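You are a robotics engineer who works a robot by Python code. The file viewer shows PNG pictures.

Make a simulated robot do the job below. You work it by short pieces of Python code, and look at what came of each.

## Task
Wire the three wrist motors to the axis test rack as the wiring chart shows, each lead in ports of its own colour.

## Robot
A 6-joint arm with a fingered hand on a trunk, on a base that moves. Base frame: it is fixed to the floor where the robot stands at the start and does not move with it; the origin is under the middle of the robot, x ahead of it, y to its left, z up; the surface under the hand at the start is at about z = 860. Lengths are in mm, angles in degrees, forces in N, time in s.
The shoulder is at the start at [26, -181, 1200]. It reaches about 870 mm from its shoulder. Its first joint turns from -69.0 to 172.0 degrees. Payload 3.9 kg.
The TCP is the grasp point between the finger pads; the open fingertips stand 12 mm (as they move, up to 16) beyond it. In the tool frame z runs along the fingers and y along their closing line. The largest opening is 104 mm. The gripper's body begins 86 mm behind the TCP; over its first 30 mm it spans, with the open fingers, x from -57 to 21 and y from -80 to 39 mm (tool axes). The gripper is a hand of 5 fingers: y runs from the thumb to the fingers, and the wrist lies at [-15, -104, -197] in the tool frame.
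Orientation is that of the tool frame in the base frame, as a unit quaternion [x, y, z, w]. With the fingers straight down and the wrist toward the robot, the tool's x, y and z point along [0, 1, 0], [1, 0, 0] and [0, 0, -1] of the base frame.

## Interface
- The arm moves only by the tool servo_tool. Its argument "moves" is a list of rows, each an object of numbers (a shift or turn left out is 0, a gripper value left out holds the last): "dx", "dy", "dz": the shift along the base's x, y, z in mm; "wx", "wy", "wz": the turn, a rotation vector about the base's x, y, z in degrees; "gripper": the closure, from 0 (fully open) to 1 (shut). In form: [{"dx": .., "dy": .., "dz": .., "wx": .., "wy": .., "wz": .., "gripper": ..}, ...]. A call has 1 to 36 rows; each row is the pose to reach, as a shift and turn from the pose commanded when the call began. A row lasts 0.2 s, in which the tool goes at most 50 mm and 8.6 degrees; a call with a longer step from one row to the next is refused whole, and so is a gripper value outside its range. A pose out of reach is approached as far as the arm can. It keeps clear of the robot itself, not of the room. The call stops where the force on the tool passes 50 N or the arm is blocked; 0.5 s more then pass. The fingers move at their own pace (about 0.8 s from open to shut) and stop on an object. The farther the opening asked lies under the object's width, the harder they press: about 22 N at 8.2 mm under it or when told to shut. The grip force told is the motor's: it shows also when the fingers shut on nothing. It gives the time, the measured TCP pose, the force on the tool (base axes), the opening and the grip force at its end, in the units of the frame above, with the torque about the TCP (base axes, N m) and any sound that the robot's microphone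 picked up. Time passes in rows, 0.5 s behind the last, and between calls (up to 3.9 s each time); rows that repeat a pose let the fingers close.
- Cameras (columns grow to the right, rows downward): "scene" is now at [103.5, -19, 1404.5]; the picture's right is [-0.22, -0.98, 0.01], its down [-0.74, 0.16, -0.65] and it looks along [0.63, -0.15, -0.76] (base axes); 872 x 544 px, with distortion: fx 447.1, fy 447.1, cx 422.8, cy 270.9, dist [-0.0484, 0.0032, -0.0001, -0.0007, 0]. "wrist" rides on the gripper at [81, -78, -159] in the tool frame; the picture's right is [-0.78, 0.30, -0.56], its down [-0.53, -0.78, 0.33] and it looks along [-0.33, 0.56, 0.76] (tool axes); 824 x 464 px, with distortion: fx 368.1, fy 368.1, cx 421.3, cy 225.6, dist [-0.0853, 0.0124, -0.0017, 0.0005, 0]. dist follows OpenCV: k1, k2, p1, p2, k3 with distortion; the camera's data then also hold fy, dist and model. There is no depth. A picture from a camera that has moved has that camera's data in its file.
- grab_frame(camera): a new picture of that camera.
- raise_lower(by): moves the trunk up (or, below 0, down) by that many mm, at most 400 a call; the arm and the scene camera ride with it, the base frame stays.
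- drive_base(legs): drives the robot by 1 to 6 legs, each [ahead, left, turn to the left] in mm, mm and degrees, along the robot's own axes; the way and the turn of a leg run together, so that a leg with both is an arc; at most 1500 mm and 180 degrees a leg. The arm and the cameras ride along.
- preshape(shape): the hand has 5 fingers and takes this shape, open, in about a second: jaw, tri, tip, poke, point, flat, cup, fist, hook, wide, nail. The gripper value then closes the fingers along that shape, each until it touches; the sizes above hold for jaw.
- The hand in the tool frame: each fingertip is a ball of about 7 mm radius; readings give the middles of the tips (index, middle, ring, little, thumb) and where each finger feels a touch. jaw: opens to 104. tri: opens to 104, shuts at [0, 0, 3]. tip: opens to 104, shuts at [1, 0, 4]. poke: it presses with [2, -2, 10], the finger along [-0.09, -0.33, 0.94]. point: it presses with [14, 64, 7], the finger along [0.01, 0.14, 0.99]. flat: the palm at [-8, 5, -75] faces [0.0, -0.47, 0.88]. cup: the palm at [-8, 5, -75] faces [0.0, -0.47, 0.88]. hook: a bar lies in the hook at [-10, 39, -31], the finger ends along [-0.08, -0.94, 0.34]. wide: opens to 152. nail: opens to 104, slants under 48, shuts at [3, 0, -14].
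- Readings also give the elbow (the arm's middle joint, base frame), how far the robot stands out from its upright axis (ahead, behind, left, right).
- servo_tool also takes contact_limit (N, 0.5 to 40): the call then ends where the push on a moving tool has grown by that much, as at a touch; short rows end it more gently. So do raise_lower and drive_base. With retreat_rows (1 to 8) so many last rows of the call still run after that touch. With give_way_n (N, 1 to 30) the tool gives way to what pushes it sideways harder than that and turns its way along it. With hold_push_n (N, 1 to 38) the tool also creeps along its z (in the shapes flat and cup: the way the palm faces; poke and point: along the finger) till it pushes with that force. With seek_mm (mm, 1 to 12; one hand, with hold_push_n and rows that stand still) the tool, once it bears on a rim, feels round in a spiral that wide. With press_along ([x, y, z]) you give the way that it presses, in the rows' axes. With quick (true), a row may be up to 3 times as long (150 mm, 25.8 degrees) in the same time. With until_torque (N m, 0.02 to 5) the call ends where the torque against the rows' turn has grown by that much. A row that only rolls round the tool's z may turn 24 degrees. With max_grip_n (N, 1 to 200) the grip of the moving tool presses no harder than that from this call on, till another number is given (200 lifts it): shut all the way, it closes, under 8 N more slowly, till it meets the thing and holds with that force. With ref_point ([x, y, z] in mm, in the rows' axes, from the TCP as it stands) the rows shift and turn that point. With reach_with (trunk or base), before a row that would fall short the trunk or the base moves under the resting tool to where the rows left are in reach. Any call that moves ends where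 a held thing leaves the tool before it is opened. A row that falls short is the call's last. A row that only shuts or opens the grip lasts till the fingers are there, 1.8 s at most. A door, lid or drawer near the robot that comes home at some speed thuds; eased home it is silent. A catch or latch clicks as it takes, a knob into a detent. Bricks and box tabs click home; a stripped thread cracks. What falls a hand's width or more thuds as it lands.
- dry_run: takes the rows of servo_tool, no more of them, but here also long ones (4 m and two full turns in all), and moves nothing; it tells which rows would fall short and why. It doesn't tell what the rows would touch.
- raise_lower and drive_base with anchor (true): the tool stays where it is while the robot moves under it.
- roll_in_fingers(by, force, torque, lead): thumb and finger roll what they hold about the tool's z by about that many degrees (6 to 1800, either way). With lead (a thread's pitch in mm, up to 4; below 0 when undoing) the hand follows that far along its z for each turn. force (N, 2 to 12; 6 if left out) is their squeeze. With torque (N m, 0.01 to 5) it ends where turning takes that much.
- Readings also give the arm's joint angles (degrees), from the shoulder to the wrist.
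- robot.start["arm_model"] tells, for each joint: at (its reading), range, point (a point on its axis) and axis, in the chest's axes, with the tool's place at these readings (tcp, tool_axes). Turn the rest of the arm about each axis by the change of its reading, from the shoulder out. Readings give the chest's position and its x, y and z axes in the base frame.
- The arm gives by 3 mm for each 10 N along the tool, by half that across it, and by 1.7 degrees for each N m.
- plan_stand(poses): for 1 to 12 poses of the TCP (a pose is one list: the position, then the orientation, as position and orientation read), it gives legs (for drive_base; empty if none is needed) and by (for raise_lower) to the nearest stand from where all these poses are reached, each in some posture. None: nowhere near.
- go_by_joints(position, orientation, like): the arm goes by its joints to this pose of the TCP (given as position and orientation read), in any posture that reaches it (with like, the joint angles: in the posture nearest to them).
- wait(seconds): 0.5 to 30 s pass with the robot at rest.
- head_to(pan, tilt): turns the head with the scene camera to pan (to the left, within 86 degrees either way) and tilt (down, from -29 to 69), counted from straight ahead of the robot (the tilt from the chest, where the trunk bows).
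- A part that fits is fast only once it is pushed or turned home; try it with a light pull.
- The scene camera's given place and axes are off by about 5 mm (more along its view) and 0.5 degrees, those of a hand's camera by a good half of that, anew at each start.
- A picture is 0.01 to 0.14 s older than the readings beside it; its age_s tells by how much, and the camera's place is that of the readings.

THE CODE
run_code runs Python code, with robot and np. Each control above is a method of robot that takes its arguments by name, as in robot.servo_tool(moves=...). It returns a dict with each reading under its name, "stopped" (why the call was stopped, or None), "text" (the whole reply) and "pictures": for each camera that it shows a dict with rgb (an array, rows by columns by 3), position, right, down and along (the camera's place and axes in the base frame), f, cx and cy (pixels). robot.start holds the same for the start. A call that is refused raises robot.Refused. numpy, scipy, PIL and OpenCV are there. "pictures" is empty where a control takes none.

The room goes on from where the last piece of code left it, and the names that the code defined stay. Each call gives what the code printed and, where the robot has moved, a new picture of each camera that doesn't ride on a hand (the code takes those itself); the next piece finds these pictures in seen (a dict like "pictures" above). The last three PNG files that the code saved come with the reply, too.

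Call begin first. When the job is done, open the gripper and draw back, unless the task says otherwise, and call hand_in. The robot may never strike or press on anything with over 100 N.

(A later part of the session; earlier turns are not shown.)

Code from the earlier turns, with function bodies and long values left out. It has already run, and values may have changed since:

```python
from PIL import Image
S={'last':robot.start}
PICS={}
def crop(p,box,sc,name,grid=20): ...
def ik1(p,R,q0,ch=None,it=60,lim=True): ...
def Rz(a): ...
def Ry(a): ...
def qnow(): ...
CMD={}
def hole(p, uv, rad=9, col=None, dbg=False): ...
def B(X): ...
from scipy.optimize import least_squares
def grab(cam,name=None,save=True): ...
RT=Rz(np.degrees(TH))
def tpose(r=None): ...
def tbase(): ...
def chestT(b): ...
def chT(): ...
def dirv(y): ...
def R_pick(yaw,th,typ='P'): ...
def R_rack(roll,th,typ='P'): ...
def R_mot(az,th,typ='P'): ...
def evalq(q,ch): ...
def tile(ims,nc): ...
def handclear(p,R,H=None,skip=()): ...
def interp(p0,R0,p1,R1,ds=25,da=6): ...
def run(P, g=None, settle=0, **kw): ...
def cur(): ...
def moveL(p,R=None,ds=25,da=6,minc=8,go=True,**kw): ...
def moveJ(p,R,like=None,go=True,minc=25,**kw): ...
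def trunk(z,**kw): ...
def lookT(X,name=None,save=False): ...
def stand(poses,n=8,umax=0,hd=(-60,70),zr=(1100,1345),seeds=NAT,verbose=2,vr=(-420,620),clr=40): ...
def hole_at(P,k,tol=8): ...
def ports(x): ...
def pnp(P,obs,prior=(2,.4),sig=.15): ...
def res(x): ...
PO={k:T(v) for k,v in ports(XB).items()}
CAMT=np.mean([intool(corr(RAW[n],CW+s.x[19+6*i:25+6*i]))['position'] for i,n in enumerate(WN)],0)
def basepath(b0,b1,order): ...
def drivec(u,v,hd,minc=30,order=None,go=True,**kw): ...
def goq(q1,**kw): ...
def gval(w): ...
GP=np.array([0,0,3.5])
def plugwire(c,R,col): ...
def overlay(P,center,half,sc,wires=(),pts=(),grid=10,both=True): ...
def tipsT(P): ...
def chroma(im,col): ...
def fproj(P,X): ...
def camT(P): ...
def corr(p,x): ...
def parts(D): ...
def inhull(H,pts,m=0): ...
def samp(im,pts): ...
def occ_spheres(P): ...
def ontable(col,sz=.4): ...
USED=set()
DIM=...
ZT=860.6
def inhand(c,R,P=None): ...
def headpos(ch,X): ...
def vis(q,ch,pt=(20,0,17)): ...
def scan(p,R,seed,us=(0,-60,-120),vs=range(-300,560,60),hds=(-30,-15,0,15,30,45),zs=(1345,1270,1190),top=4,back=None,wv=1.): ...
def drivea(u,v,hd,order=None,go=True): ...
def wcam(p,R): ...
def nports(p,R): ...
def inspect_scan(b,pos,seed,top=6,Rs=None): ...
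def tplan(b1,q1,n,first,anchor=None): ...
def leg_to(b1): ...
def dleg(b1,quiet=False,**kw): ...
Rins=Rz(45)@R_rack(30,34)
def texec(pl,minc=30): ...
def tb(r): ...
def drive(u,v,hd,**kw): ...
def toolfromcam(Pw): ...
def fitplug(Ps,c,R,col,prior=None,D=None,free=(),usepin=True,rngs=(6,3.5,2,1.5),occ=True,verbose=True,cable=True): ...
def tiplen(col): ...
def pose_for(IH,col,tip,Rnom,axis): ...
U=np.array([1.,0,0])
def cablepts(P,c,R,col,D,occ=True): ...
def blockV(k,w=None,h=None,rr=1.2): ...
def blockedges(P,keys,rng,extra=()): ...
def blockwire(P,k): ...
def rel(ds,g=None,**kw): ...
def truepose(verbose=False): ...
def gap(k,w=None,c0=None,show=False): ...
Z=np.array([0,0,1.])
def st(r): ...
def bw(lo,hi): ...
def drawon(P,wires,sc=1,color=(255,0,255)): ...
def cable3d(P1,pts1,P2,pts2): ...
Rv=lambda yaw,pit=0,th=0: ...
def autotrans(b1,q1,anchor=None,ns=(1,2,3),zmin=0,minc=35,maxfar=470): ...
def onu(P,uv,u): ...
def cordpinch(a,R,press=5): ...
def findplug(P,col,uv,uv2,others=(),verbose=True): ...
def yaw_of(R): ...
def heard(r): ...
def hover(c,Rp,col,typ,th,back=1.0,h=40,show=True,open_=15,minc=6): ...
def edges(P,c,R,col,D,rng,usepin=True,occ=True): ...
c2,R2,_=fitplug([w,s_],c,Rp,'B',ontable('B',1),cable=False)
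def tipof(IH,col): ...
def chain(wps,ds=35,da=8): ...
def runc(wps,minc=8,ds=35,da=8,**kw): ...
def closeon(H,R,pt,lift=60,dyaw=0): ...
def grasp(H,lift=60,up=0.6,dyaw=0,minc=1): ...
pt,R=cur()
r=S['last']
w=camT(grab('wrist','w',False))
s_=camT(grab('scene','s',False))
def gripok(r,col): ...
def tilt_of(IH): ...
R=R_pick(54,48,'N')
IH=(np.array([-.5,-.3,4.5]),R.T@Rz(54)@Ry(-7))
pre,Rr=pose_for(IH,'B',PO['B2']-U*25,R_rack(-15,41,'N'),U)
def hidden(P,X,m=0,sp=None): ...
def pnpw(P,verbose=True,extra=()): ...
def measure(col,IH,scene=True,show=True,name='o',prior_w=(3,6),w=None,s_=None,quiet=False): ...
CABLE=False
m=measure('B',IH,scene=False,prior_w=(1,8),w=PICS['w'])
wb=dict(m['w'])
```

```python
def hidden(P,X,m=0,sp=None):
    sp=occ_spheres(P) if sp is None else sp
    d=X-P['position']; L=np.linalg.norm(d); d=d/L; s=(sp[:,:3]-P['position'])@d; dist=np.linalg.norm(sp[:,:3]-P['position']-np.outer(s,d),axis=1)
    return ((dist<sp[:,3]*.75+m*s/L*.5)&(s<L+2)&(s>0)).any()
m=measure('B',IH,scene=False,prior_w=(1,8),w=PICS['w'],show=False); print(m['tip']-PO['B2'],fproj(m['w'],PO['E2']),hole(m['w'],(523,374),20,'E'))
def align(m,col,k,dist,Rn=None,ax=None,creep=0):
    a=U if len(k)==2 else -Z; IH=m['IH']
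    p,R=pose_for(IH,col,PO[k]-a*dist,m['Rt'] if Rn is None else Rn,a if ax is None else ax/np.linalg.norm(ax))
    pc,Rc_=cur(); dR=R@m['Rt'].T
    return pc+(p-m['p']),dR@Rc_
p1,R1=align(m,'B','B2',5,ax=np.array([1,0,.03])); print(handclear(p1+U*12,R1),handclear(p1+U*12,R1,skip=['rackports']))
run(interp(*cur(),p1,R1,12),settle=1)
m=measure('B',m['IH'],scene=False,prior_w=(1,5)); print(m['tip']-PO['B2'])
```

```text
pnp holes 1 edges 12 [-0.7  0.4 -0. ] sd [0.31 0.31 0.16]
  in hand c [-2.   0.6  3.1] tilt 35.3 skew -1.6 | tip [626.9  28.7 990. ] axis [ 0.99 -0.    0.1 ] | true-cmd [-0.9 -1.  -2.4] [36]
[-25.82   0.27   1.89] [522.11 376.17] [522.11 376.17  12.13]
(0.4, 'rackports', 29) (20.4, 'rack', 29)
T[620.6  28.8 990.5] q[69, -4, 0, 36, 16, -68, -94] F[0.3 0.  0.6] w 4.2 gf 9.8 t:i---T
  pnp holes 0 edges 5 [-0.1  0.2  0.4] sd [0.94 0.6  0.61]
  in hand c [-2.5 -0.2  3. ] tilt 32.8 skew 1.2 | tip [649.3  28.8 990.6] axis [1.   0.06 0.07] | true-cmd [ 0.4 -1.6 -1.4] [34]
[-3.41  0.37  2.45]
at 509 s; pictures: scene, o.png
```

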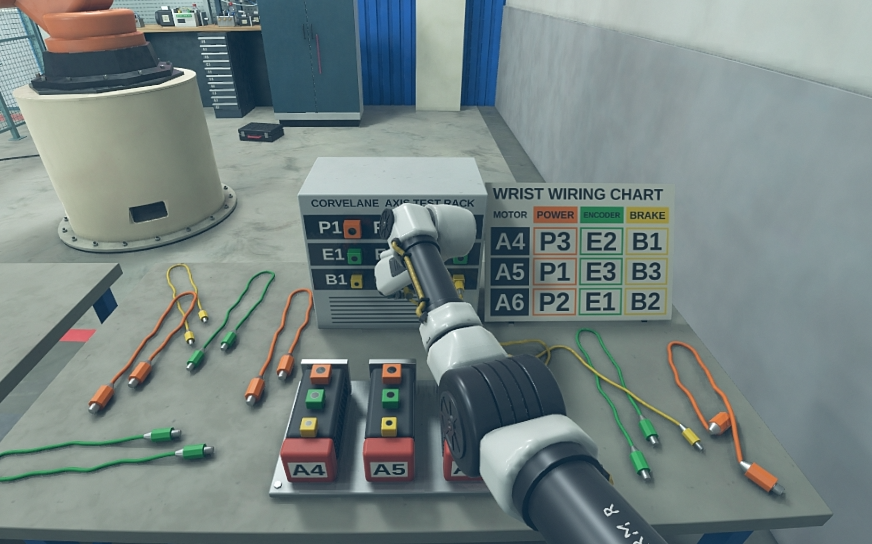

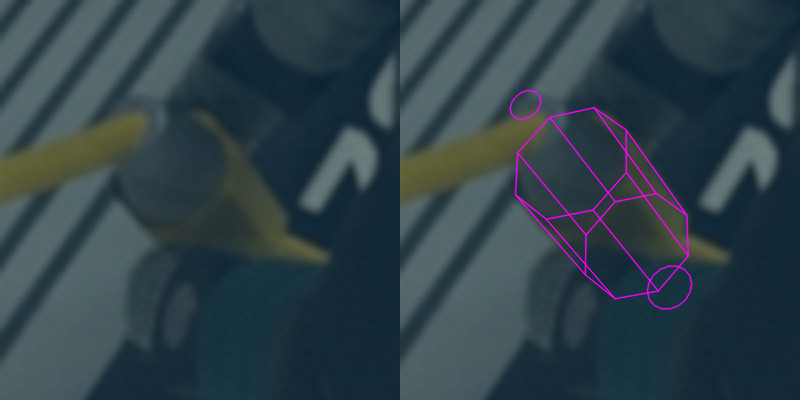

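```python
def tipnow(m,col,k,verbose=True):
    w=pnpw(grab('wrist','w',False),False); p,R=toolfromcam(w); p2,R2=tpose(); t=(p+R@tipof(m['IH'],col))*.7+(p2+R2@tipof(m['IH'],col))*.3-PO[k]
    if verbose: print('  tip-port',np.round(t,1))
    return t
rel([-Z*1.5]*2)
r=rel([U*x for x in np.arange(1,13,1.)],contact_limit=4); t=tipnow(m,'B','B2')
m2=measure('B',m['IH'],scene=False,prior_w=(1,5),w=PICS['w']); print(m2['tip']-PO['B2'])
```

```text
T[619.1  29.2 988.7] q[69, -4, 0, 37, 16, -68, -94] F[0.3 0.1 0.2] w 4.0 gf 9.9 t:i---T
T[624.1  31.7 987.2] q[72, -4, 0, 30, 17, -65, -95] F[-2.6  1.8 -1.5] w 3.4 gf 15.8
  STOPPED: stopped in row 8: the force on the tool changed by as much as was asked; the commanded pos t:i---T
  tip-port [-0.1  4.7 -0.6]
  pnp holes 0 edges 1 [-0. -0.  0.] sd [0.99 0.73 0.99]
  in hand c [-4.2 -0.2  1.4] tilt 31.7 skew 24.7 | tip [650.2  43.4 987.2] axis [ 0.89  0.45 -0.04] | true-cmd [-0.6  0.1 -0.5] [59]
[-2.53 15.02 -0.93]
at 512 s; pictures: scene, o.png
```

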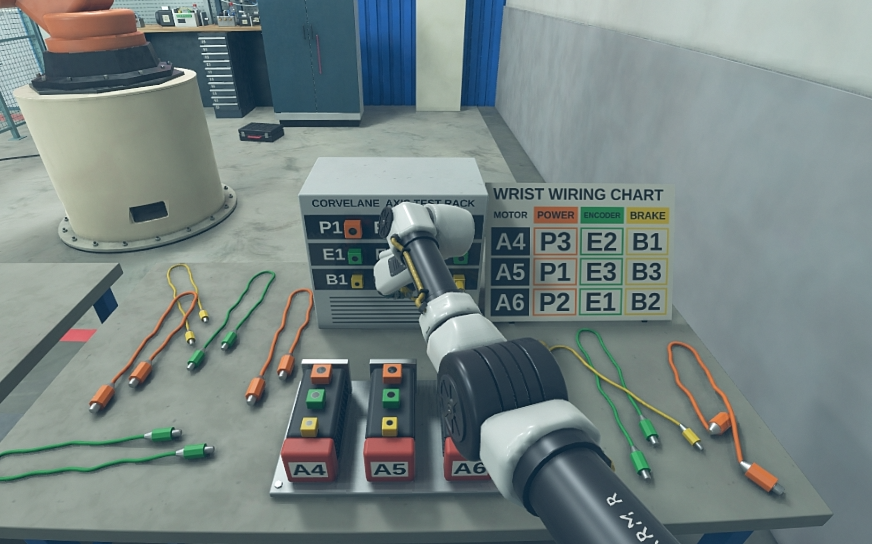

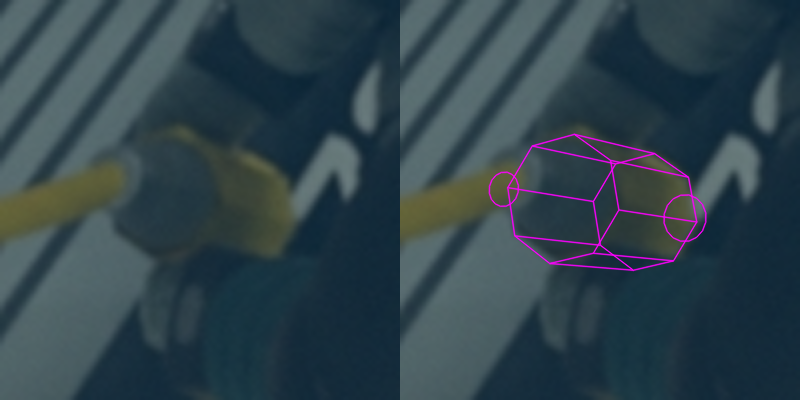

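```python
r=rel([-U*4,-U*10,-U*20,-U*35,-U*50+Z*10])
m=measure('B',m2['IH'],scene=False,prior_w=(1,8))
print(S['last']['touch'])
```

```text
T[573.8  30.  998.2] q[57, -6, 0, 62, 13, -82, -90] F[ 0.1 -0.4  0. ] w 4.2 gf 9.8 t:i---T
  pnp holes 1 edges 28 [-1.3 -0.3 -0.9] sd [0.35 0.33 0.19]
  in hand c [-1.4  0.   2.6] tilt 35.4 skew -0.5 | tip [601.8  28.8 997.3] axis [1.   0.02 0.02] | true-cmd [ 0.1 -1.6 -0.2] [44]
[[0.7, 6.2, 4.9], None, None, None, [-1.9, -7.7, 3.7]]
at 515 s; pictures: scene, o.png
```

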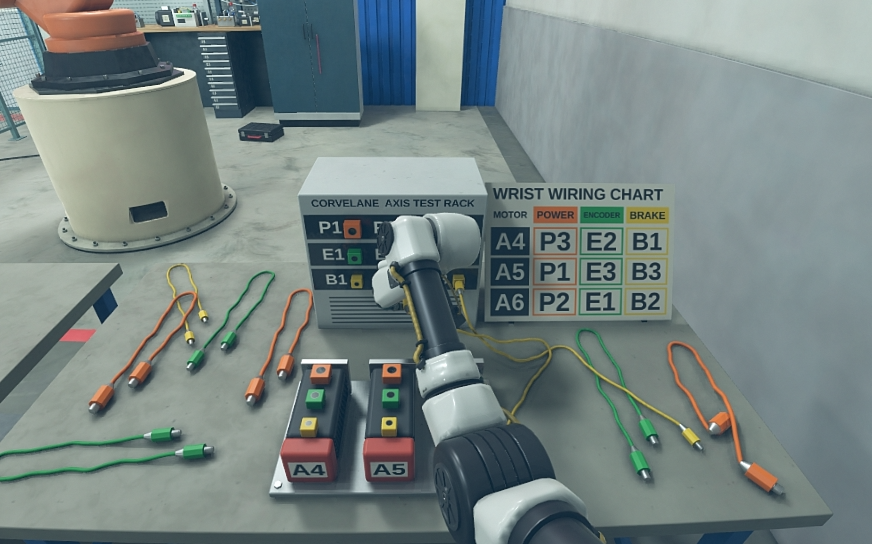

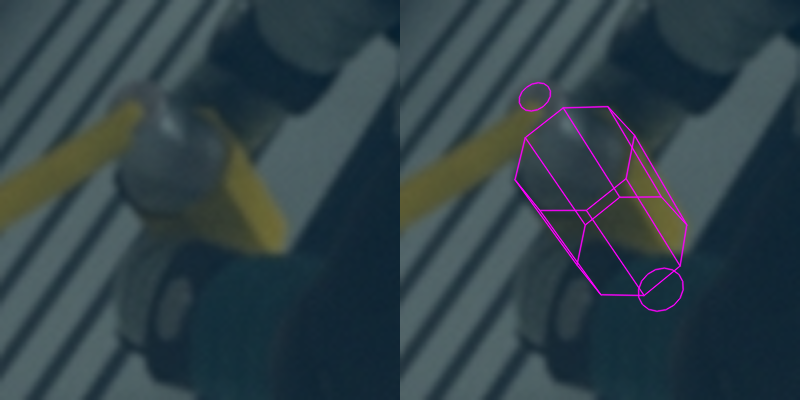

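```python
IH=m['IH']
def placepose(IH,col,uv,yaw,typ,dz=1.5):
    p,R=pose_for(IH,col,np.r_[uv,ZT+DIM[col]['W']/2+dz]+dirv(yaw)*tiplen(col),R_pick(yaw,tilt_of(IH),typ),dirv(yaw)); return p,R
def setdown(p,R,col,open_=14):
    moveL(p+Z*5,R,ds=15,minc=-2)
    r=rel([-Z*z for z in np.arange(1,9,1.)],contact_limit=2.)
    rel([Z*0]*3,g=gval(DIM[col]['W']+open_)); rel([Z*5,Z*15,Z*30,Z*50])
p,R=placepose(IH,'B',[335,-235],80,'N')
runc([([550,0,1050],R_mot(5,42)),([520,-150,1070],R_mot(15,45)),([420,-220,1030],R_mot(45,42)),(p+Z*50,R)])
setdown(p,R,'B')
moveJ([330,-260,1020],R_pick(85,32),like=[15,20,0,100,30,-70,20],go=False)
lookT([380,-220,870],'s');
```

```text
check ok False {'m': -0.5, 'cl': 101.14, 'sc': 212.85, 'sv': 0.24} hand (50.5, 'table', 0) jump 11 qend [  36.   39.    0.   72.   86. -116. -151.]
Traceback (most recent call last):
  File "code103", line 10, in <module>
    runc([([550,0,1050],R_mot(5,42)),([520,-150,1070],R_mot(15,45)),([420,-220,1030],R_mot(45,42)),(p+Z*50,R)])
    ~~~~^^^^^^^^^^^^^^^^^^^^^^^^^^^^^^^^^^^^^^^^^^^^^^^^^^^^^^^^^^^^^^^^^^^^^^^^^^^^^^^^^^^^^^^^^^^^^^^^^^^^^^^
  File "code95", line 9, in runc
    P=chain(wps,ds,da); ok,wv,hc,q,j=check(P); assert ok and wv['cl']>8 and hc[0]>minc and j<30,'path check failed'; return run(P,**kw)
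                                                      ^^^^^^^^^^^^^^^^^^^^^^^^^^^^^^^^^^^^^^^^^
AssertionError: path check failed
at 515 s; pictures: none, as the robot has not moved
```

```python
p,R=placepose(IH,'B',[325,-245],55,'N')
runc([([550,0,1050],R_mot(5,42)),([520,-150,1070],R_mot(15,45)),([420,-220,1030],R_mot(35,42)),(p+Z*50,R)])
setdown(p,R,'B')
moveL([300,-300,1020],R_mot(45,40),settle=1)
lookT([380,-220,870],'s'); crop(PICS['s'],(340,200,520,330),5,'c1',20);
```

```text
check ok True {'m': 11.63, 'cl': 101.14, 'sc': 212.85, 'sv': 0.24} hand (50.5, 'table', 0) jump 10 qend [  16.   55.    0.   90.  105. -103. -132.]
T[ 325.7 -247.1  921.5] q[17, 54, 0, 90, 105, -104, -131] F[ 0.3 -0.6  0.2] w 3.8 gf 10.3 t:i---T
check ok True {'m': 11.12, 'cl': 89.59, 'sc': 287.78, 'sv': 0.26} hand (5.5, 'table', 0) jump 2 qend [  16.   49.    0.   85.   99. -104. -136.]
T[ 326.4 -248.4  877.2] q[16, 49, 0, 85, 99, -104, -136] F[-1.   0.8  0.5] w 3.7 gf 9.8 t:i---T
T[ 324.9 -244.4  877.8] q[16, 50, 0, 85, 100, -104, -136] F[-0.3  2.8  9.2] w 3.9 gf 13.4
  STOPPED: stopped in row 5: the force on the tool changed by as much as was asked; the commanded pos t:i---T
T[ 325.2 -246.1  877.4] q[16, 50, 0, 85, 100, -104, -136] F[ 0.2 -0.1  0.3] w 27.4 gf 0.1 mF[-0.1  0.3 -0.1]
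T[ 324.2 -246.6  922.7] q[17, 55, 0, 90, 106, -104, -131] F[-0.   0.3  0.7] w 26.9 gf 0.1
check ok False {'m': -0.5, 'cl': 152.41, 'sc': 316.9, 'sv': 0.01} hand (71.9, 'table', 0) jump 29 qend [ -17.  103.    0.   93.  164.  -62. -163.]
Traceback (most recent call last):
  File "code104", line 5, in <module>
    moveL([300,-300,1020],R_mot(45,40),settle=1)
    ~~~~~^^^^^^^^^^^^^^^^^^^^^^^^^^^^^^^^^^^^^^^
  File "code22", line 51, in moveL
    assert ok and w['cl']>5 and hc[0]>minc and j<25,'path check failed'
           ^^^^^^^^^^^^^^^^^^^^^^^^^^^^^^^^^^^^^^^^
AssertionError: path check failed
at 525 s; pictures: scene
```

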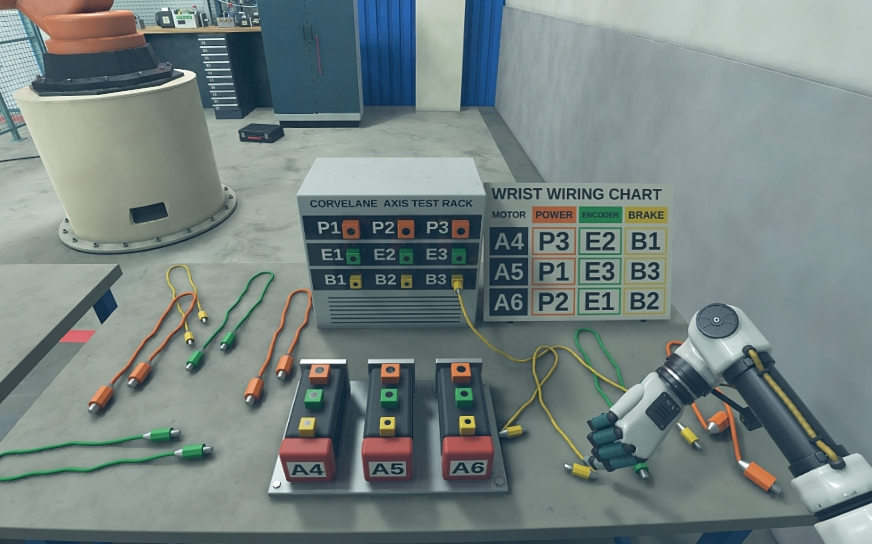

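```python
s_=grab('scene','s',False)
ca,Ra=findplug(s_,'B',(514,431),(524,429)); cb,Rb=findplug(s_,'B',(580,470),(568,467))
ya=yaw_of(Ra)%360
Rg=R_pick(ya,0,'N'); print(handclear(ca+[0,0,4],Rg,skip=['table']))
k=stand([(ca+[0,0,4],Rg),(ca+[0,-40,60],Rg),(np.array([400,-200,900.]),R_pick(182,0,'N'))],n=4,seeds=[[20,10,0,90,10,-70,10],[20,10,0,90,-10,-70,80]],zr=(1240,1345),verbose=1)
crop(s_,(490,400,620,490),6,'c1',20);
```

```text
fit B [ 398.9 -147.9  868.1] axis [ 0.23 -0.97  0.01] yaw 283.3 n [43] mad 0.16 sd [0.36 0.28 0.4  0.76 1.42]
  fit B [ 324.  -238.3  868.1] axis [ 0.4   0.92 -0.01] yaw 66.2 n [54] mad 0.26 sd [0.31 0.28 0.4  1.06 1.5 ]
(14.2, 'plate', 1)
  cost 0.2 base [ -95.  348.  -10. 1275.]
       [ 33.  29.   0.  71.  45. -73. -33.] {'m': 42.4, 'cl': 56.98, 'sc': 248.51, 'sv': 0.3, 'det': -1.12}
       [ 39.  34.   0.  68.  49. -78. -34.] {'m': 37.06, 'cl': 124.69, 'sc': 280.2, 'sv': 0.27, 'det': -1.05}
       [ 44.  14.   0.  53. -25. -83.  70.] {'m': 31.82, 'cl': 42.25, 'sc': 237.1, 'sv': 0.29, 'det': -1.36}
at 525 s; pictures: c1.png
```

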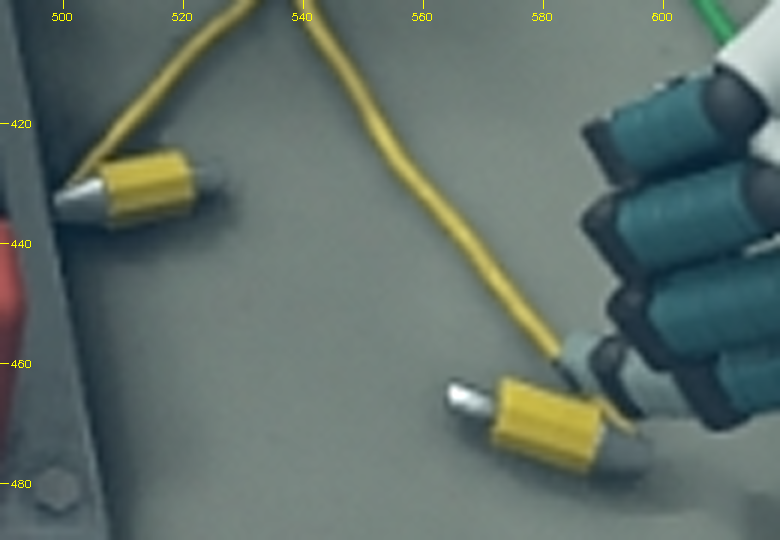

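```python
moveL([335,-240,1030],R_mot(40,42))
b1=np.array([-95,340,-10,tbase()[3]]); q1,ok=ik1(ca+[0,-20,190],Rg,[39,34,0,68,49,-78,-34],chestT(b1)); print(q1,ok)
texec(autotrans(b1,q1,ns=(1,2),zmin=1000))
H=hover(ca,Ra,'B','N',0,back=-2,open_=10)
```

```text
check ok True {'m': 16.44, 'cl': 154.97, 'sc': 310.18, 'sv': 0.06} hand (73.9, 'table', 0) jump 15 qend [  -5.   92.    0.  101.  148.  -62. -142.]
T[ 337.4 -240.5 1032. ] q[-6, 94, 0, 101, 150, -61, -143] F[-0.1 -1.   0.1] w 26.9 gf 0.1
[ 48.59  35.13   0.    82.88  48.35 -96.95 -21.49] True
  plan: n 2 half {'m': 18.05, 'cl': 192.89, 'sc': 287.6, 'sv': 0.07} det -0.20 hand 104 box [ 328. -287. 1008.] [ 409. -168. 1058.] far 0
T[ 371.  -288.2 1019. ] q[7, 80, 0, 97, 126, -69, -113] F[-0.1  0.3  0. ] w 26.9 gf 0.0
T[ 412.7 -258.1 1019.1] q[34, 51, 0, 88, 75, -87, -51] F[-1.  -0.7 -1.4] w 26.9 gf 0.0
T[ 401.9 -174.9 1061.8] q[48, 36, 0, 84, 49, -97, -21] F[ 0.3 -0.5 -0.1] w 26.9 gf 0.1
check ok True {'m': 20.36, 'cl': 87.55, 'sc': 248.54, 'sv': 0.3} hand (26.5, 'A6body', 3) jump 3 qend [ 33.  31.   0.  82.  45. -81. -26.]
T[ 398.3 -151.6  910.7] q[32, 31, 0, 83, 46, -80, -25] F[-1.  -0.5  1.1] w 24.8 gf 0.1 mF[-0.5 -0.1 -0.4]
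  fit B [ 400.3 -149.3  868.2] axis [ 0.2  -0.98  0.03] yaw 281.3 n [74] mad 0.22 sd [0.15 0.15 0.27 0.69 0.4 ]
  cam-cmd [-0.5 -2.1 -0.5] shift [ 1.4 -1.3  0.1]
at 540 s; pictures: scene, o.png
```

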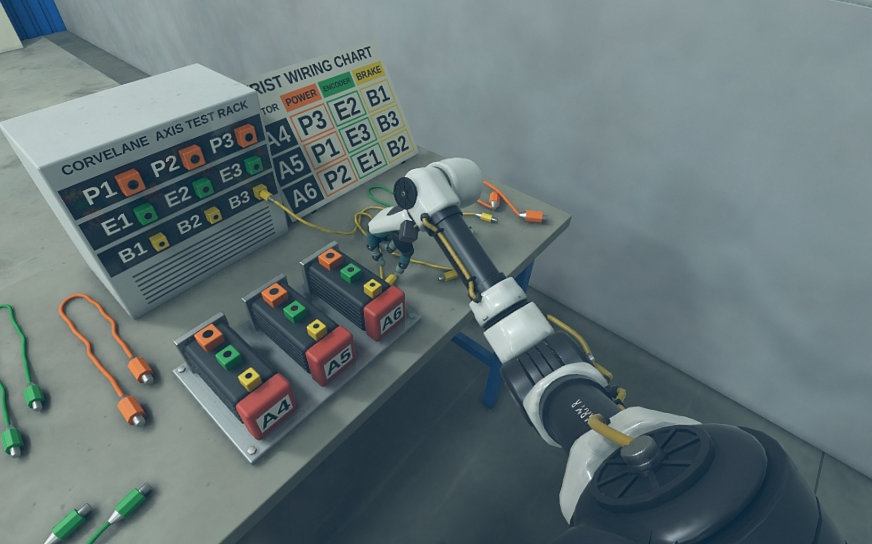

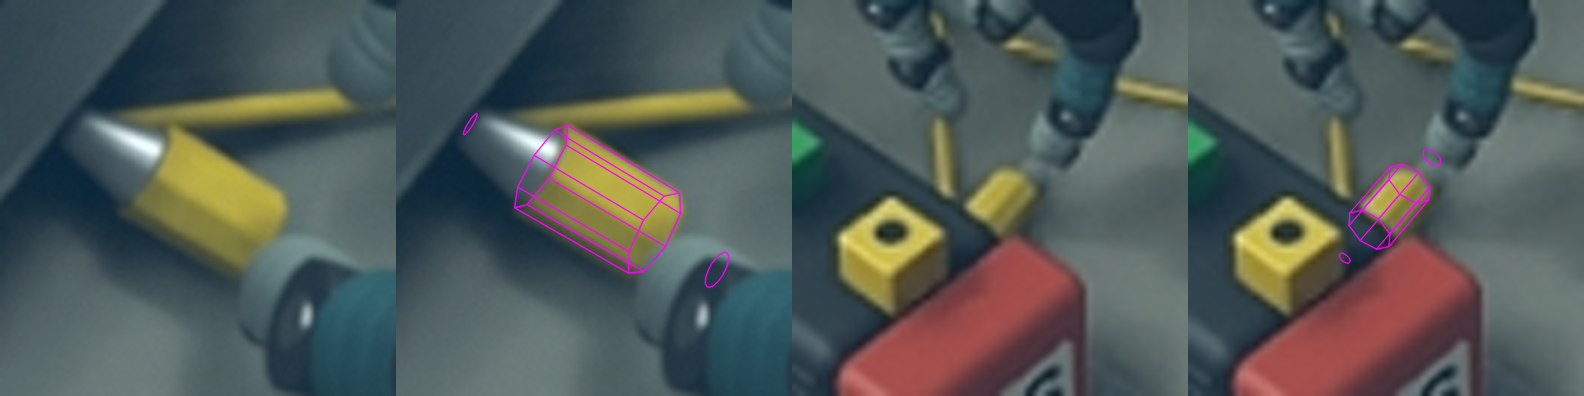

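```python
def closeon(H,R,pt,lift=60,dyaw=0):
    col=H['col']; pz=tpose()
    r=rel([Z*0]*3,g=1.0,max_grip_n=200); print('  ',r.get('touch'))
    assert gripok(r,col) or (H.get('loose') and r.get('touch')),'poor grip'
    p,Rt=tpose(); cc=R.T@(H['c']-np.r_[(pt+H['off'])[:2],(p[2]+pz[0][2])/2]); cc[1]=-.3; IH=(cc,R.T@Rz(dyaw)@H['R'])
    CMD['v']=(np.r_[pt[:2],p[2]],R)
    if lift: run([(cur()[0]+Z*z,R) for z in (5,15,lift*.6,lift)])
    print('  IH',np.round(cc,1)); return IH
H['loose']=True
IH=grasp(H,lift=25)
p,R=placepose(IH,'B',[365,-185],182,'N')
runc([([400,-185,905],R_pick(250,0,'N')),(p+Z*22,R)],minc=5,ds=20,settle=1)
w=grab('wrist','w',False); s_=lookT([400,-200,870],'s'); crop(s_,(340,200,520,330),5,'c1',20);
```

```text
check ok True {'m': 35.78, 'cl': 61.51, 'sc': 240.5, 'sv': 0.34} hand (8.6, 'table', 0) jump 2 qend [ 31.  29.   0.  79.  43. -76. -26.]
T[ 399.7 -150.6  879. ] q[30, 29, 0, 80, 43, -77, -26] F[ 0.  -0.1 -0.2] w 24.8 gf 0.0
T[ 400.5 -150.4  876. ] q[30, 29, 0, 79, 43, -76, -26] F[0.7 0.9 0.6] w 22.0 gf 0.1
  STOPPED: stopped in row 7: the force on the tool changed by as much as was asked; the commanded pos
T[ 400.4 -150.1  875.9] q[30, 29, 0, 79, 43, -76, -26] F[ 0.9 -0.3  1.4] w 22.9 gf 0.0
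T[ 401.3 -149.   876.9] q[30, 29, 0, 80, 43, -76, -26] F[ 0.1 -0.7 -1.3] w 7.8 gf 22.3 t:i---T mF[0.1 0.1 0.7]
   [[0.2, 6.7, 4.4], None, None, None, [-0.4, -9.3, 3.1]]
T[ 399.7 -149.3  901.2] q[31, 30, 0, 82, 44, -79, -24] F[-0.4 -0.3  0. ] w 7.2 gf 22.0 t:i---T
  IH [ 2.  -0.3  8.2]
check ok True {'m': 21.2, 'cl': 43.23, 'sc': 195.89, 'sv': 0.36} hand (28.7, 'table', 0) jump 8 qend [ 34.  14.   0.  75. -23. -94.  68.]
T[ 361.8 -186.3  899.4] q[33, 14, 0, 76, -23, -94, 68] F[0.5 0.4 0. ] w 7.2 gf 22.2 t:i---T
at 551 s; pictures: scene, c1.png
```

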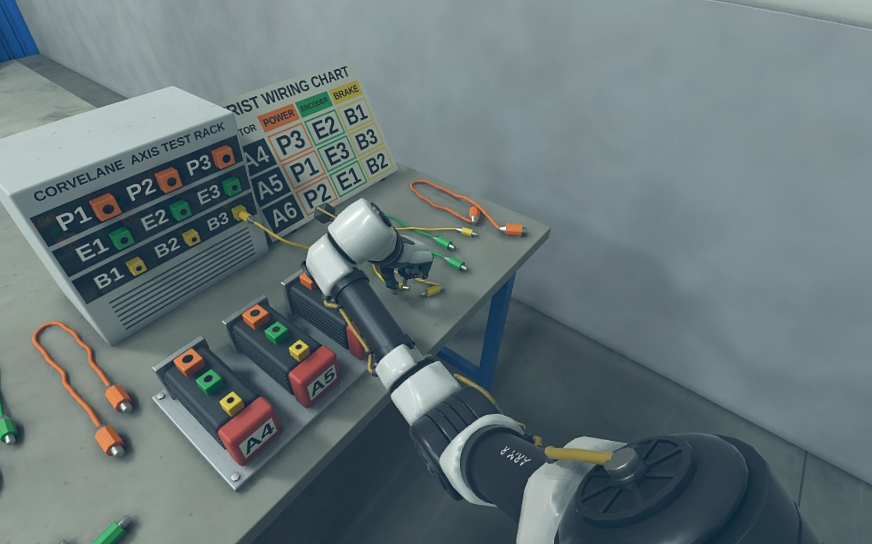

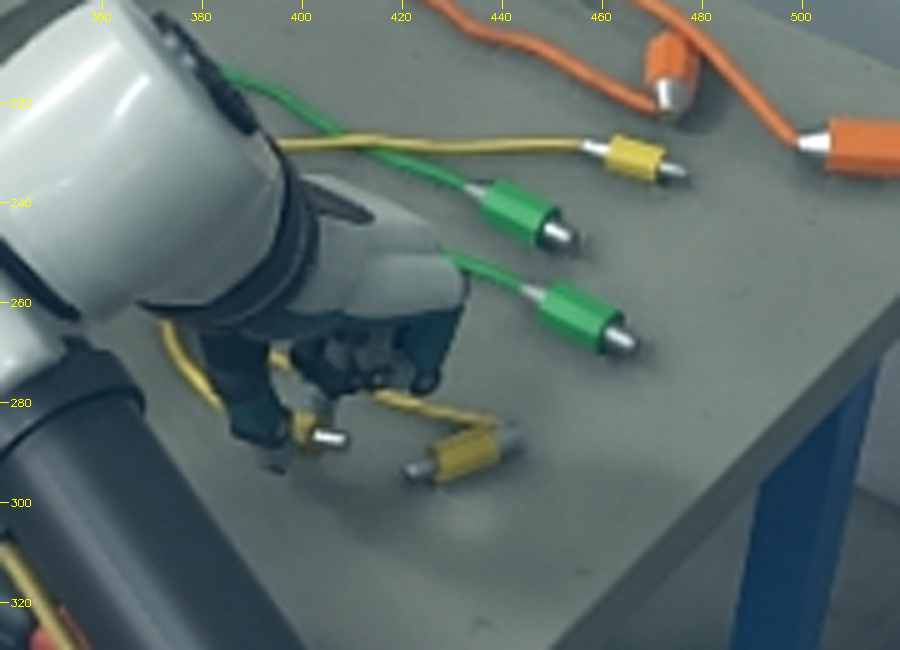

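```python
setdown(p,R,'B')
moveL([350,-215,1010],R_pick(40,15))
Rk=R_pick(yaw_of(Rb),34); pB=PO['B2']-U*15
k=stand([(cb+[0,0,4],Rk),(cb+[80,0,150],Rk),(pB-[60,0,-30],R_rack(5,32)),(pB,R_rack(5,30))],n=3,seeds=[[15,20,0,100,20,-70,30],[40,10,0,60,-20,-70,100]],umax=10,verbose=1,zr=(1200,1345))
s_=lookT([400,-200,870],'s')
```

```text
check ok True {'m': 22.24, 'cl': 26.07, 'sc': 195.8, 'sv': 0.4} hand (11.7, 'table', 0) jump 2 qend [ 33.  14.   0.  74. -23. -92.  70.]
T[ 361.2 -185.3  883.7] q[32, 14, 0, 74, -23, -92, 69] F[ 0.4 -0.1 -0.5] w 7.2 gf 21.7 t:i---T
T[ 362.2 -184.5  875.8] q[32, 14, 0, 74, -23, -91, 70] F[-0.7  1.2 -0.2] w 7.2 gf 22.1
  STOPPED: stopped in row 8: the force on the tool changed by as much as was asked; the commanded pos t:i---T
T[ 362.1 -184.7  875.5] q[32, 14, 0, 74, -23, -91, 70] F[ 0.9  0.5 -0.5] w 29.8 gf 0.1 mF[-0.1 -0.   0.2]
T[ 362.5 -186.3  925.3] q[35, 15, 0, 78, -23, -98, 66] F[-1.1 -0.2 -0.2] w 29.8 gf 0.0
check ok True {'m': 18.25, 'cl': 76.94, 'sc': 206.27, 'sv': 0.27} hand (54.1, 'A6body', 9) jump 9 qend [ 24.  44.   0. 101.  29. -85.  50.]
T[ 349.3 -213.5 1012. ] q[24, 44, 0, 102, 30, -86, 50] F[-0.3  0.3 -0.4] w 29.7 gf 0.1
  cost 3.3 base [ -71.  351.    2. 1329.]
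       [ -4.  62.   0.  59. 115. -41. -19.] {'m': 49.09, 'cl': 71.19, 'sc': 355.94, 'sv': 0.17, 'det': -0.4}
       [  7.  70.   0.  69.  99. -49.   6.] {'m': 64.94, 'cl': 216.61, 'sc': 365.93, 'sv': 0.15, 'det': -0.37}
       [ 38.   2.   0.  70. -32. -80. 100.] {'m': 24.88, 'cl': 91.15, 'sc': 191.6, 'sv': 0.41, 'det': -1.52}
       [ 52.   2.   0.  39. -35. -67. 109.] {'m': 24.81, 'cl': 49.9, 'sc': 236.35, 'sv': 0.23, 'det': -1.13}
at 560 s; pictures: scene
```

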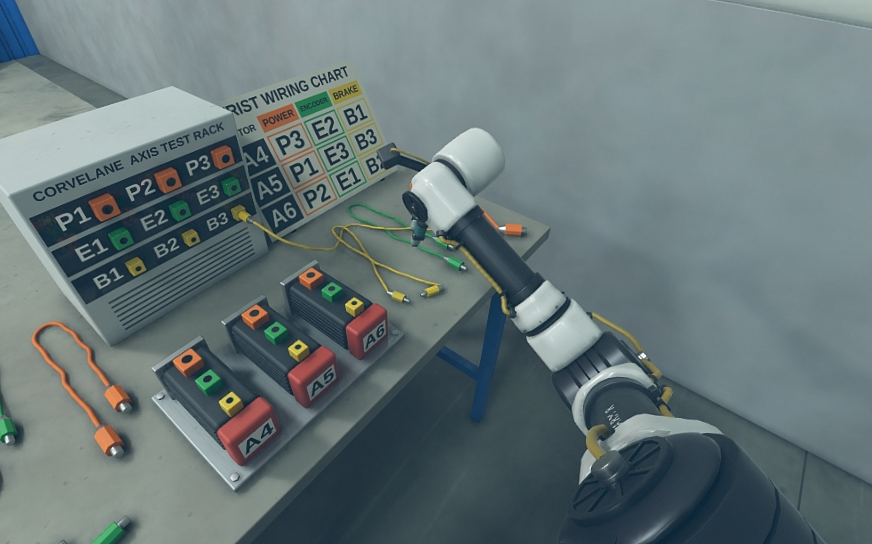

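```python
def showq(b,poses,seed):
    q=np.array(seed,float)
    for p,R in poses:
        q,ok=ik1(np.array(p,float),R,q,chestT(b)); print('  ',ok,np.round(q),{k:round(float(v),2) for k,v in evalq(q,chestT(b)).items()})
    return q
cb,Rb=findplug(PICS['s'],'B',(431,291),(422,294)); Rk=R_pick(yaw_of(Rb),35)
b1=np.array([-50,290,-2,1325.])
showq(b1,[(cb+[0,0,4],Rk),(cb+[80,0,150],Rk),([530,-40,1065],Rz(45)@R_rack(30,33)),(pB-[60,0,-30],R_rack(5,32)),(pB,R_rack(5,30))],[0,55,0,70,100,-45,-10])
trunk(1325); dleg(b1)
moveL(cb+[0,0,120],Rk)
H=hover(cb,Rb,'B','P',35,open_=11)
```

```text
fit B [ 324.6 -237.6  868.1] axis [ 0.43  0.9  -0.03] yaw 64.4 n [36] mad 0.33 sd [0.39 0.61 0.4  1.75 2.74]
   True [-18.  65.   0.  83. 104. -26.   1.] {'m': 47.7, 'cl': 69.77, 'sc': 332.26, 'sv': 0.15, 'det': -0.26}
   True [ -8.  75.   0.  91.  92. -35.  27.] {'m': 53.23, 'cl': 215.13, 'sc': 343.7, 'sv': 0.13, 'det': -0.19}
   True [ 41.  22.   0.  84.  33. -99.  64.] {'m': 15.71, 'cl': 145.75, 'sc': 240.3, 'sv': 0.36, 'det': -1.16}
   True [ 37. -10.   0.  72. -42. -81. 100.] {'m': 12.91, 'cl': 87.1, 'sc': 173.37, 'sv': 0.42, 'det': -1.55}
   True [ 49.  -8.   0.  45. -42. -72. 110.] {'m': 14.99, 'cl': 49.77, 'sc': 217.88, 'sv': 0.27, 'det': -1.32}
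T[ 348.6 -215.1 1080.1] q[24, 42, 0, 100, 28, -85, 49] F[ 0.6 -0.7 -0.1] w 29.7 gf 0.2
  chest [ -90.01  336.55   -9.86 1326.3 ]
  base [ -50.4  290.    -2.  1326.4] err [-0.4  0.   0. ] T[ 462.1 -197.8 1081.4] q[24, 42, 0, 100, 28, -86, 49] F[0.4 0.2 0.5] w 29.7 gf 0.0
check ok False {'m': -0.5, 'cl': 193.26, 'sc': 272.29, 'sv': 0.0} hand (117.8, 'table', 0) jump 107 qend [-42. 107.   0.  78. 164. -19. -58.]
Traceback (most recent call last):
  File "code109", line 11, in <module>
    moveL(cb+[0,0,120],Rk)
    ~~~~~^^^^^^^^^^^^^^^^^
  File "code22", line 51, in moveL
    assert ok and w['cl']>5 and hc[0]>minc and j<25,'path check failed'
           ^^^^^^^^^^^^^^^^^^^^^^^^^^^^^^^^^^^^^^^^
AssertionError: path check failed
at 563 s; pictures: scene
```

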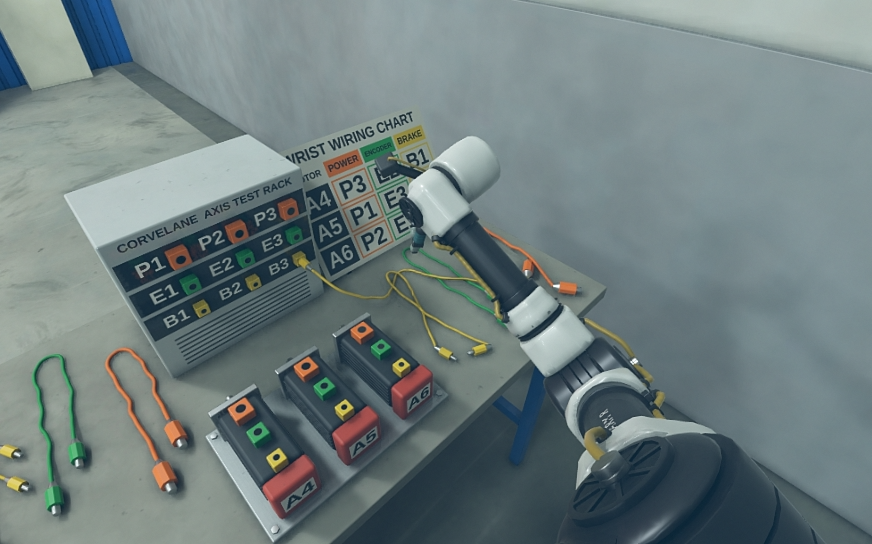

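```python
b1=np.array([-190,250,-2,1325.]); showq(b1,[(cb+[0,0,150],Rk),(cb+[0,0,4],Rk)],qnow())
dleg(b1)
moveL(cb+[0,0,120],Rk)
H=hover(cb,Rb,'B','P',35,open_=11)
b2=np.array([-50,350,-2,1325.]); showq(b2,[([530,-50,1065],Rz(45)@R_rack(30,33)),(pB-[60,0,-30],R_rack(5,32)),(pB,R_rack(5,30))],[41,22,0,84,33,-99,64]);
```

```text
True [ 14.  54.   0.  87.  68. -55.  30.] {'m': 56.61, 'cl': 215.41, 'sc': 299.37, 'sv': 0.25, 'det': -0.61}
   True [ 18.  40.   0.  65.  68. -47.   7.] {'m': 62.79, 'cl': 69.77, 'sc': 267.24, 'sv': 0.22, 'det': -0.74}
  base [-191.6  251.7   -2.  1327.1] err [-1.6  1.7  0. ] T[ 318.9 -237.2 1081.4] q[24, 42, 0, 100, 28, -85, 49] F[-0.1 -0.4  0.1] w 29.7 gf 0.2
check ok True {'m': 37.64, 'cl': 185.44, 'sc': 263.41, 'sv': 0.27} hand (117.8, 'table', 0) jump 9 qend [ 14.  50.   0.  84.  66. -54.  27.]
T[ 325.4 -236.4  988.9] q[13, 50, 0, 85, 66, -53, 27] F[ 0.  -0.1  0. ] w 29.7 gf 0.1
check ok True {'m': 61.86, 'cl': 108.61, 'sc': 273.09, 'sv': 0.24} hand (40.7, 'table', 0) jump 3 qend [ 15.  43.   0.  73.  66. -49.  15.]
T[ 323.9 -239.9  910.5] q[15, 43, 0, 74, 66, -49, 15] F[-0.3  1.   0.2] w 24.2 gf 0.1 mF[ 0.4  0.2 -0.3]
  fit B [ 326.1 -239.1  868.3] axis [ 0.37  0.93 -0.  ] yaw 68.4 n [63] mad 0.23 sd [0.14 0.11 0.32 0.67 0.43]
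  cam-cmd [1.9 0.3 0. ] shift [ 1.5 -1.6  0.2]
   True [ 45.  29.   0.  74.  39. -95.  57.] {'m': 19.67, 'cl': 150.44, 'sc': 275.05, 'sv': 0.29, 'det': -1.12}
   True [ 37.  -2.   0.  73. -35. -81.  98.] {'m': 20.52, 'cl': 84.53, 'sc': 180.76, 'sv': 0.42, 'det': -1.53}
   True [ 50.  -2.   0.  45. -36. -70. 106.] {'m': 20.98, 'cl': 49.77, 'sc': 225.05, 'sv': 0.27, 'det': -1.28}
at 569 s; pictures: scene, o.png
```

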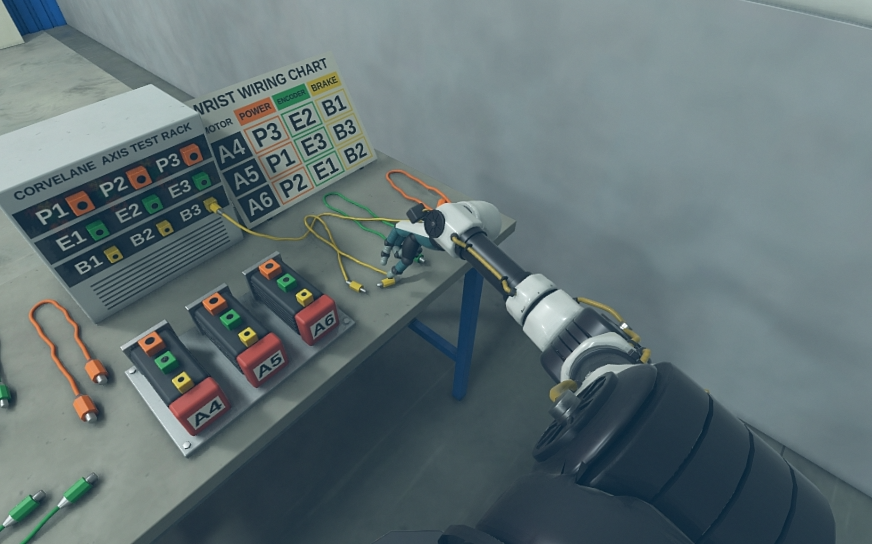

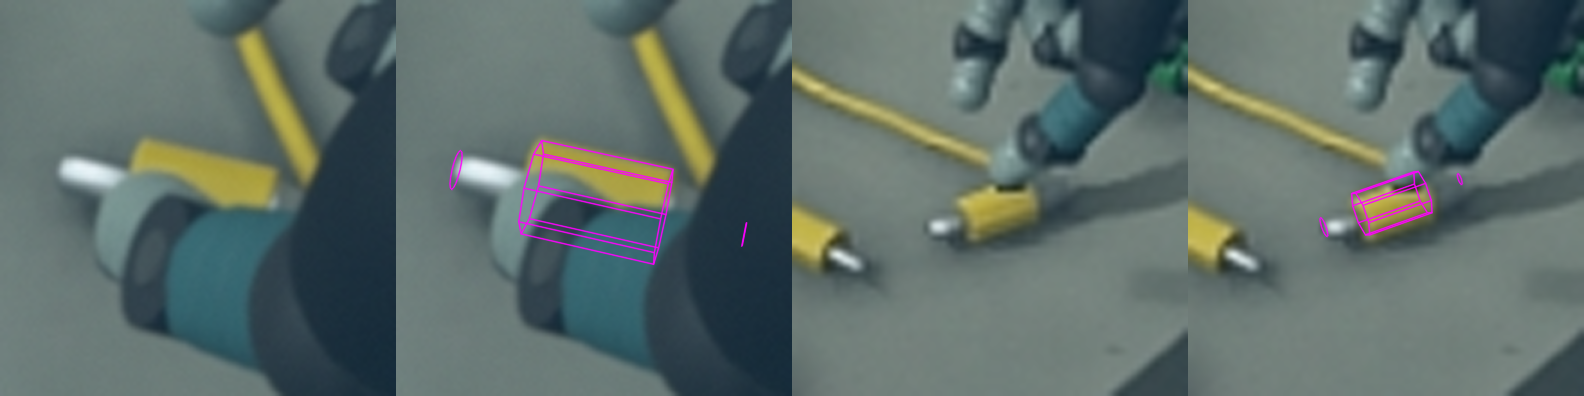

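```python
LOS=(GP-CAMT)/np.linalg.norm(GP-CAMT)
def hover(c,Rp,col,typ,th,back=1.0,h=42,show=True,open_=14,minc=6):
    R=R_pick(yaw_of(Rp),th,typ); gp=c-Rp[:,0]*back; d=-R@LOS; d=d/d[2]*h if d[2]>.7 else Z*h
    moveL(gp+d-R@GP,R,g=gval(DIM[col]['W']+open_),settle=2,minc=minc)
    w=camT(grab('wrist','w',False)); s_=lookT(c,'s')
    c2,R2,_=fitplug([w],c,Rp,col,lambda cc,RR:np.r_[ontable(col,.25)(cc,RR),(cc-c)[:2]/4,(RR[:,0]-Rp[:,0])[:2]*57/6],cable=False)
    p,Rt=toolfromcam(w); off=p-cur()[0]; print('  cam-cmd',np.round(off,1),'shift',np.round(c2-c,1))
    if show: Image.fromarray(tile(overlay(w,c2,55,3.2,plugwire(c2,R2,col),grid=0)[1:]+overlay(s_,c2,33,5.33,plugwire(c2,R2,col),grid=0),3)).save('o.png')
    return dict(c=c2,R=R2,off=off,col=col,typ=typ,th=th,back=back)
H['R']=Rz(66.5)
IH=grasp(H)
Rins=Rz(45)@R_rack(30,33)
runc([([390,-250,1050],Rins)])
dleg(b2,quiet=True)
runc([([530,-50,1065],Rins)],settle=1)
lookT([530,-50,1050])
m=measure('B',IH,prior_w=(1.5,4))
```

```text
check ok True {'m': 62.19, 'cl': 77.15, 'sc': 272.38, 'sv': 0.22} hand (9.2, 'table', 0) jump 4 qend [ 19.  40.   0.  64.  70. -49.   4.]
T[ 324.8 -242.2  880.3] q[18, 41, 0, 65, 70, -49, 5] F[ 0.4 -1.  -0.1] w 24.2 gf 0.0
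T[ 325.5 -241.4  872.6] q[19, 40, 0, 63, 71, -48, 3] F[-0.4 -0.1  1.7] w 24.7 gf 0.1 t:i---T
T[ 325.3 -241.6  872.9] q[19, 40, 0, 63, 70, -48, 3] F[ 0.7 -1.3  3. ] w 23.9 gf 0.0 t:----T
T[ 325.3 -241.7  872.6] q[19, 40, 0, 63, 71, -48, 3] F[0.2 0.6 1. ] w 7.9 gf 9.5 t:i---T mF[-0.4  0.2  2.4]
   [[0.9, 6.9, 4.8], None, None, None, [0.1, -7.8, 3.7]]
Traceback (most recent call last):
  File "code111", line 12, in <module>
    IH=grasp(H)
  File "code96", line 17, in grasp
    return closeon(H,R,pt,lift,dyaw)
  File "code107", line 5, in closeon
    assert gripok(r,col) or (H.get('loose') and r.get('touch')),'poor grip'
           ^^^^^^^^^^^^^^^^^^^^^^^^^^^^^^^^^^^^^^^^^^^^^^^^^^^^
AssertionError: poor grip
at 576 s; pictures: scene
```

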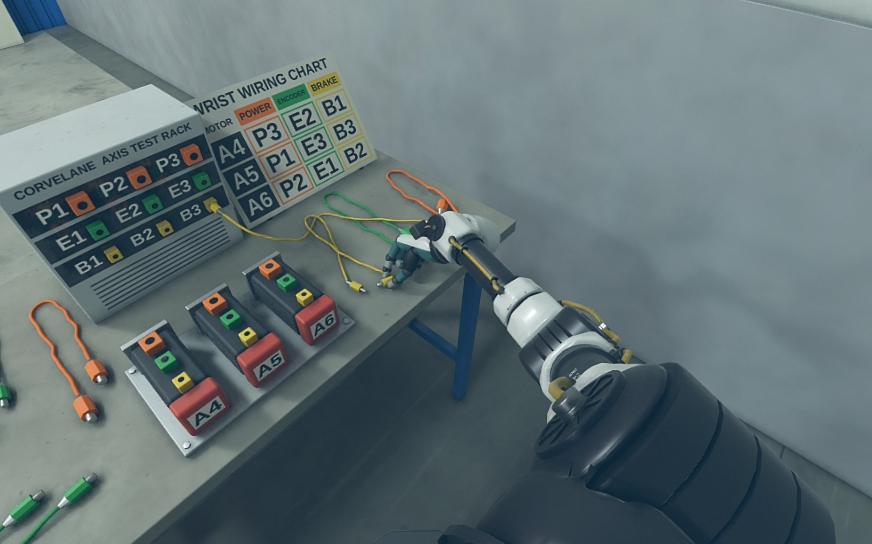

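```python
def unload(lim=.7):
    for i in range(4):
        r=rel([Z*0]*3); F=(RT.T@r['mean force'])[2]
        if F<lim: return
        rel([Z*(.35+F*.3)]*1)
def closeon(H,R,pt,lift=60,dyaw=0):
    col=H['col']
    for tr in range(3):
        unload(); pz=tpose()
        r=rel([Z*0]*3,g=1.0,max_grip_n=200); print('  ',r.get('touch'))
        if gripok(r,col) or (H.get('loose') and r.get('touch')): break
        rel([Z*0,Z*.4,Z*.4],g=gval(DIM[col]['W']+10))
    else: raise AssertionError('poor grip')
    p,Rt=tpose(); cc=R.T@(H['c']-np.r_[(pt+H['off'])[:2],(p[2]+pz[0][2])/2]); cc[1]=-.3; IH=(cc,R.T@Rz(dyaw)@H['R'])
    CMD['v']=(np.r_[pt[:2],p[2]],R)
    if lift: r=run([(cur()[0]+Z*z,R) for z in (5,15,lift*.6,lift)])
    print('  IH',np.round(cc,1)); return IH
def grasp(H,lift=60,dyaw=0,minc=1):
    col=H['col']; R=R_pick(yaw_of(H['R'])+dyaw,H['th'],H['typ']); gp=H['c']-H['R'][:,0]*H['back']; pt=gp-R@GP-H['off']; zt=pt[2]+.8; pt[2]=max(zt+5,ZT+19)
    runc([(np.r_[pt[:2],max(pt[2],min(cur()[0][2],pt[2]+18))],R),(pt,R)],ds=15,minc=minc,settle=1)
    r=rel([-Z*z for z in np.linspace(1,pt[2]-zt,6)]+[-Z*(pt[2]-zt)],contact_limit=2.)
    assert tpose()[0][2]<max(ZT+16.5,zt+3.5),'contact too high'
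    return closeon(H,R,pt,lift,dyaw)
R=R_pick(66.5,35); pt=H['c']-H['R'][:,0]-R@GP-H['off']
rel([Z*0,Z*.6,Z*.6],g=gval(25))
IH=closeon(H,R,pt)
Rins=Rz(45)@R_rack(30,33)
runc([([390,-250,1050],Rins)])
dleg(b2,quiet=True)
runc([([530,-50,1065],Rins)],settle=1)
lookT([530,-50,1050])
m=measure('B',IH,prior_w=(1.5,4))
```

```text
T[ 325.5 -241.3  873. ] q[19, 40, 0, 63, 71, -48, 3] F[0.3 1.1 2. ] w 23.5 gf 0.1 t:----T
T[ 324.6 -242.5  872.5] q[19, 40, 0, 63, 70, -48, 4] F[-1.2  0.1  1.3] w 24.4 gf 0.0 t:----T mF[-0.5  0.2  2.2]
T[ 325.  -241.3  872.8] q[19, 40, 0, 63, 70, -48, 4] F[-0.1  0.4  0.1] w 23.8 gf 0.1
T[ 324.9 -241.4  873. ] q[19, 40, 0, 63, 70, -48, 4] F[-0.   0.5 -0.1] w 24.3 gf 0.0 mF[-0.3  0.1 -0.2]
T[ 325.5 -241.4  875.7] q[19, 40, 0, 63, 70, -48, 4] F[-0.4 -0.5  4.1] w 10.1 gf 21.9 t:i---T mF[-0.  -0.   1.5]
   [[1.5, 7.8, 4.4], None, None, None, [-1.0, -4.8, 2.8]]
T[ 323.7 -241.3  935.1] q[16, 46, 0, 75, 69, -52, 15] F[ 0.5 -0.4 -0.3] w 8.3 gf 9.9 t:i---T
  IH [-1.  -0.3  6.7]
check ok True {'m': 29.25, 'cl': 160.45, 'sc': 285.09, 'sv': 0.13} hand (86.3, 'table', 0) jump 13 qend [ 59.  34.   0.  43.  38. -86.  39.]
  !! off by 3.6 mm 0.3 deg
T[ 393.3 -248.9 1049.1] q[58, 34, 0, 44, 39, -86, 39] F[0.7 0.5 0.7] w 0.2 gf 12.1
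  STOPPED: stopped in row 5: the held thing left the tool; the commanded pose is now the measured one
  heard: thud
  base [-192.   251.3   -2.  1327.8] err [-142.   -98.7    0. ] T[ 392.9 -248.7 1048.8] q[58, 34, 0, 44, 39, -86, 39] F[-0.2  0.1 -0.1] w 0.2 gf 21.8
  STOPPED: stopped in leg 1: the held thing left the tool; the commanded pose is now the measured one
Traceback (most recent call last):
  File "code112", line 30, in <module>
    dleg(b2,quiet=True)
    ~~~~^^^^^^^^^^^^^^^
  File "code44", line 35, in dleg
    assert not r['stopped'],'drive stopped'
           ^^^^^^^^^^^^^^^^
AssertionError: drive stopped
at 587 s; pictures: scene
```

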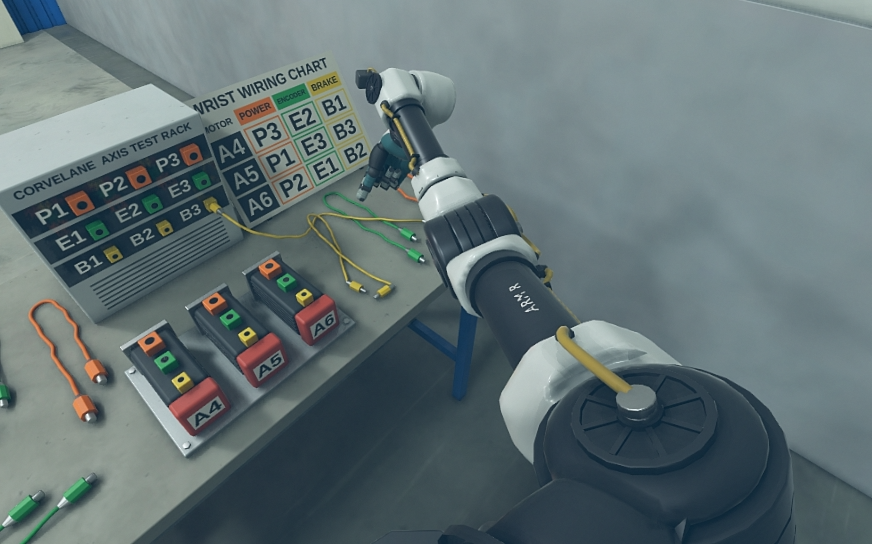

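```python
MISHAP=['yellow plug (lead for A6/B2) slipped from the pinch and fell ~10-15 cm onto the table']
rel([Z*0]*3,g=gval(28))
s_=grab('scene','s',False); crop(s_,(330,250,430,320),8,'c1',10);
```

```text
T[ 392.2 -247.9 1048.2] q[57, 34, 0, 46, 39, -87, 40] F[-0.5 -0.3  1. ] w 27.2 gf 0.0 mF[ 0.  -0.2  0.1]
at 589 s; pictures: scene, c1.png
```

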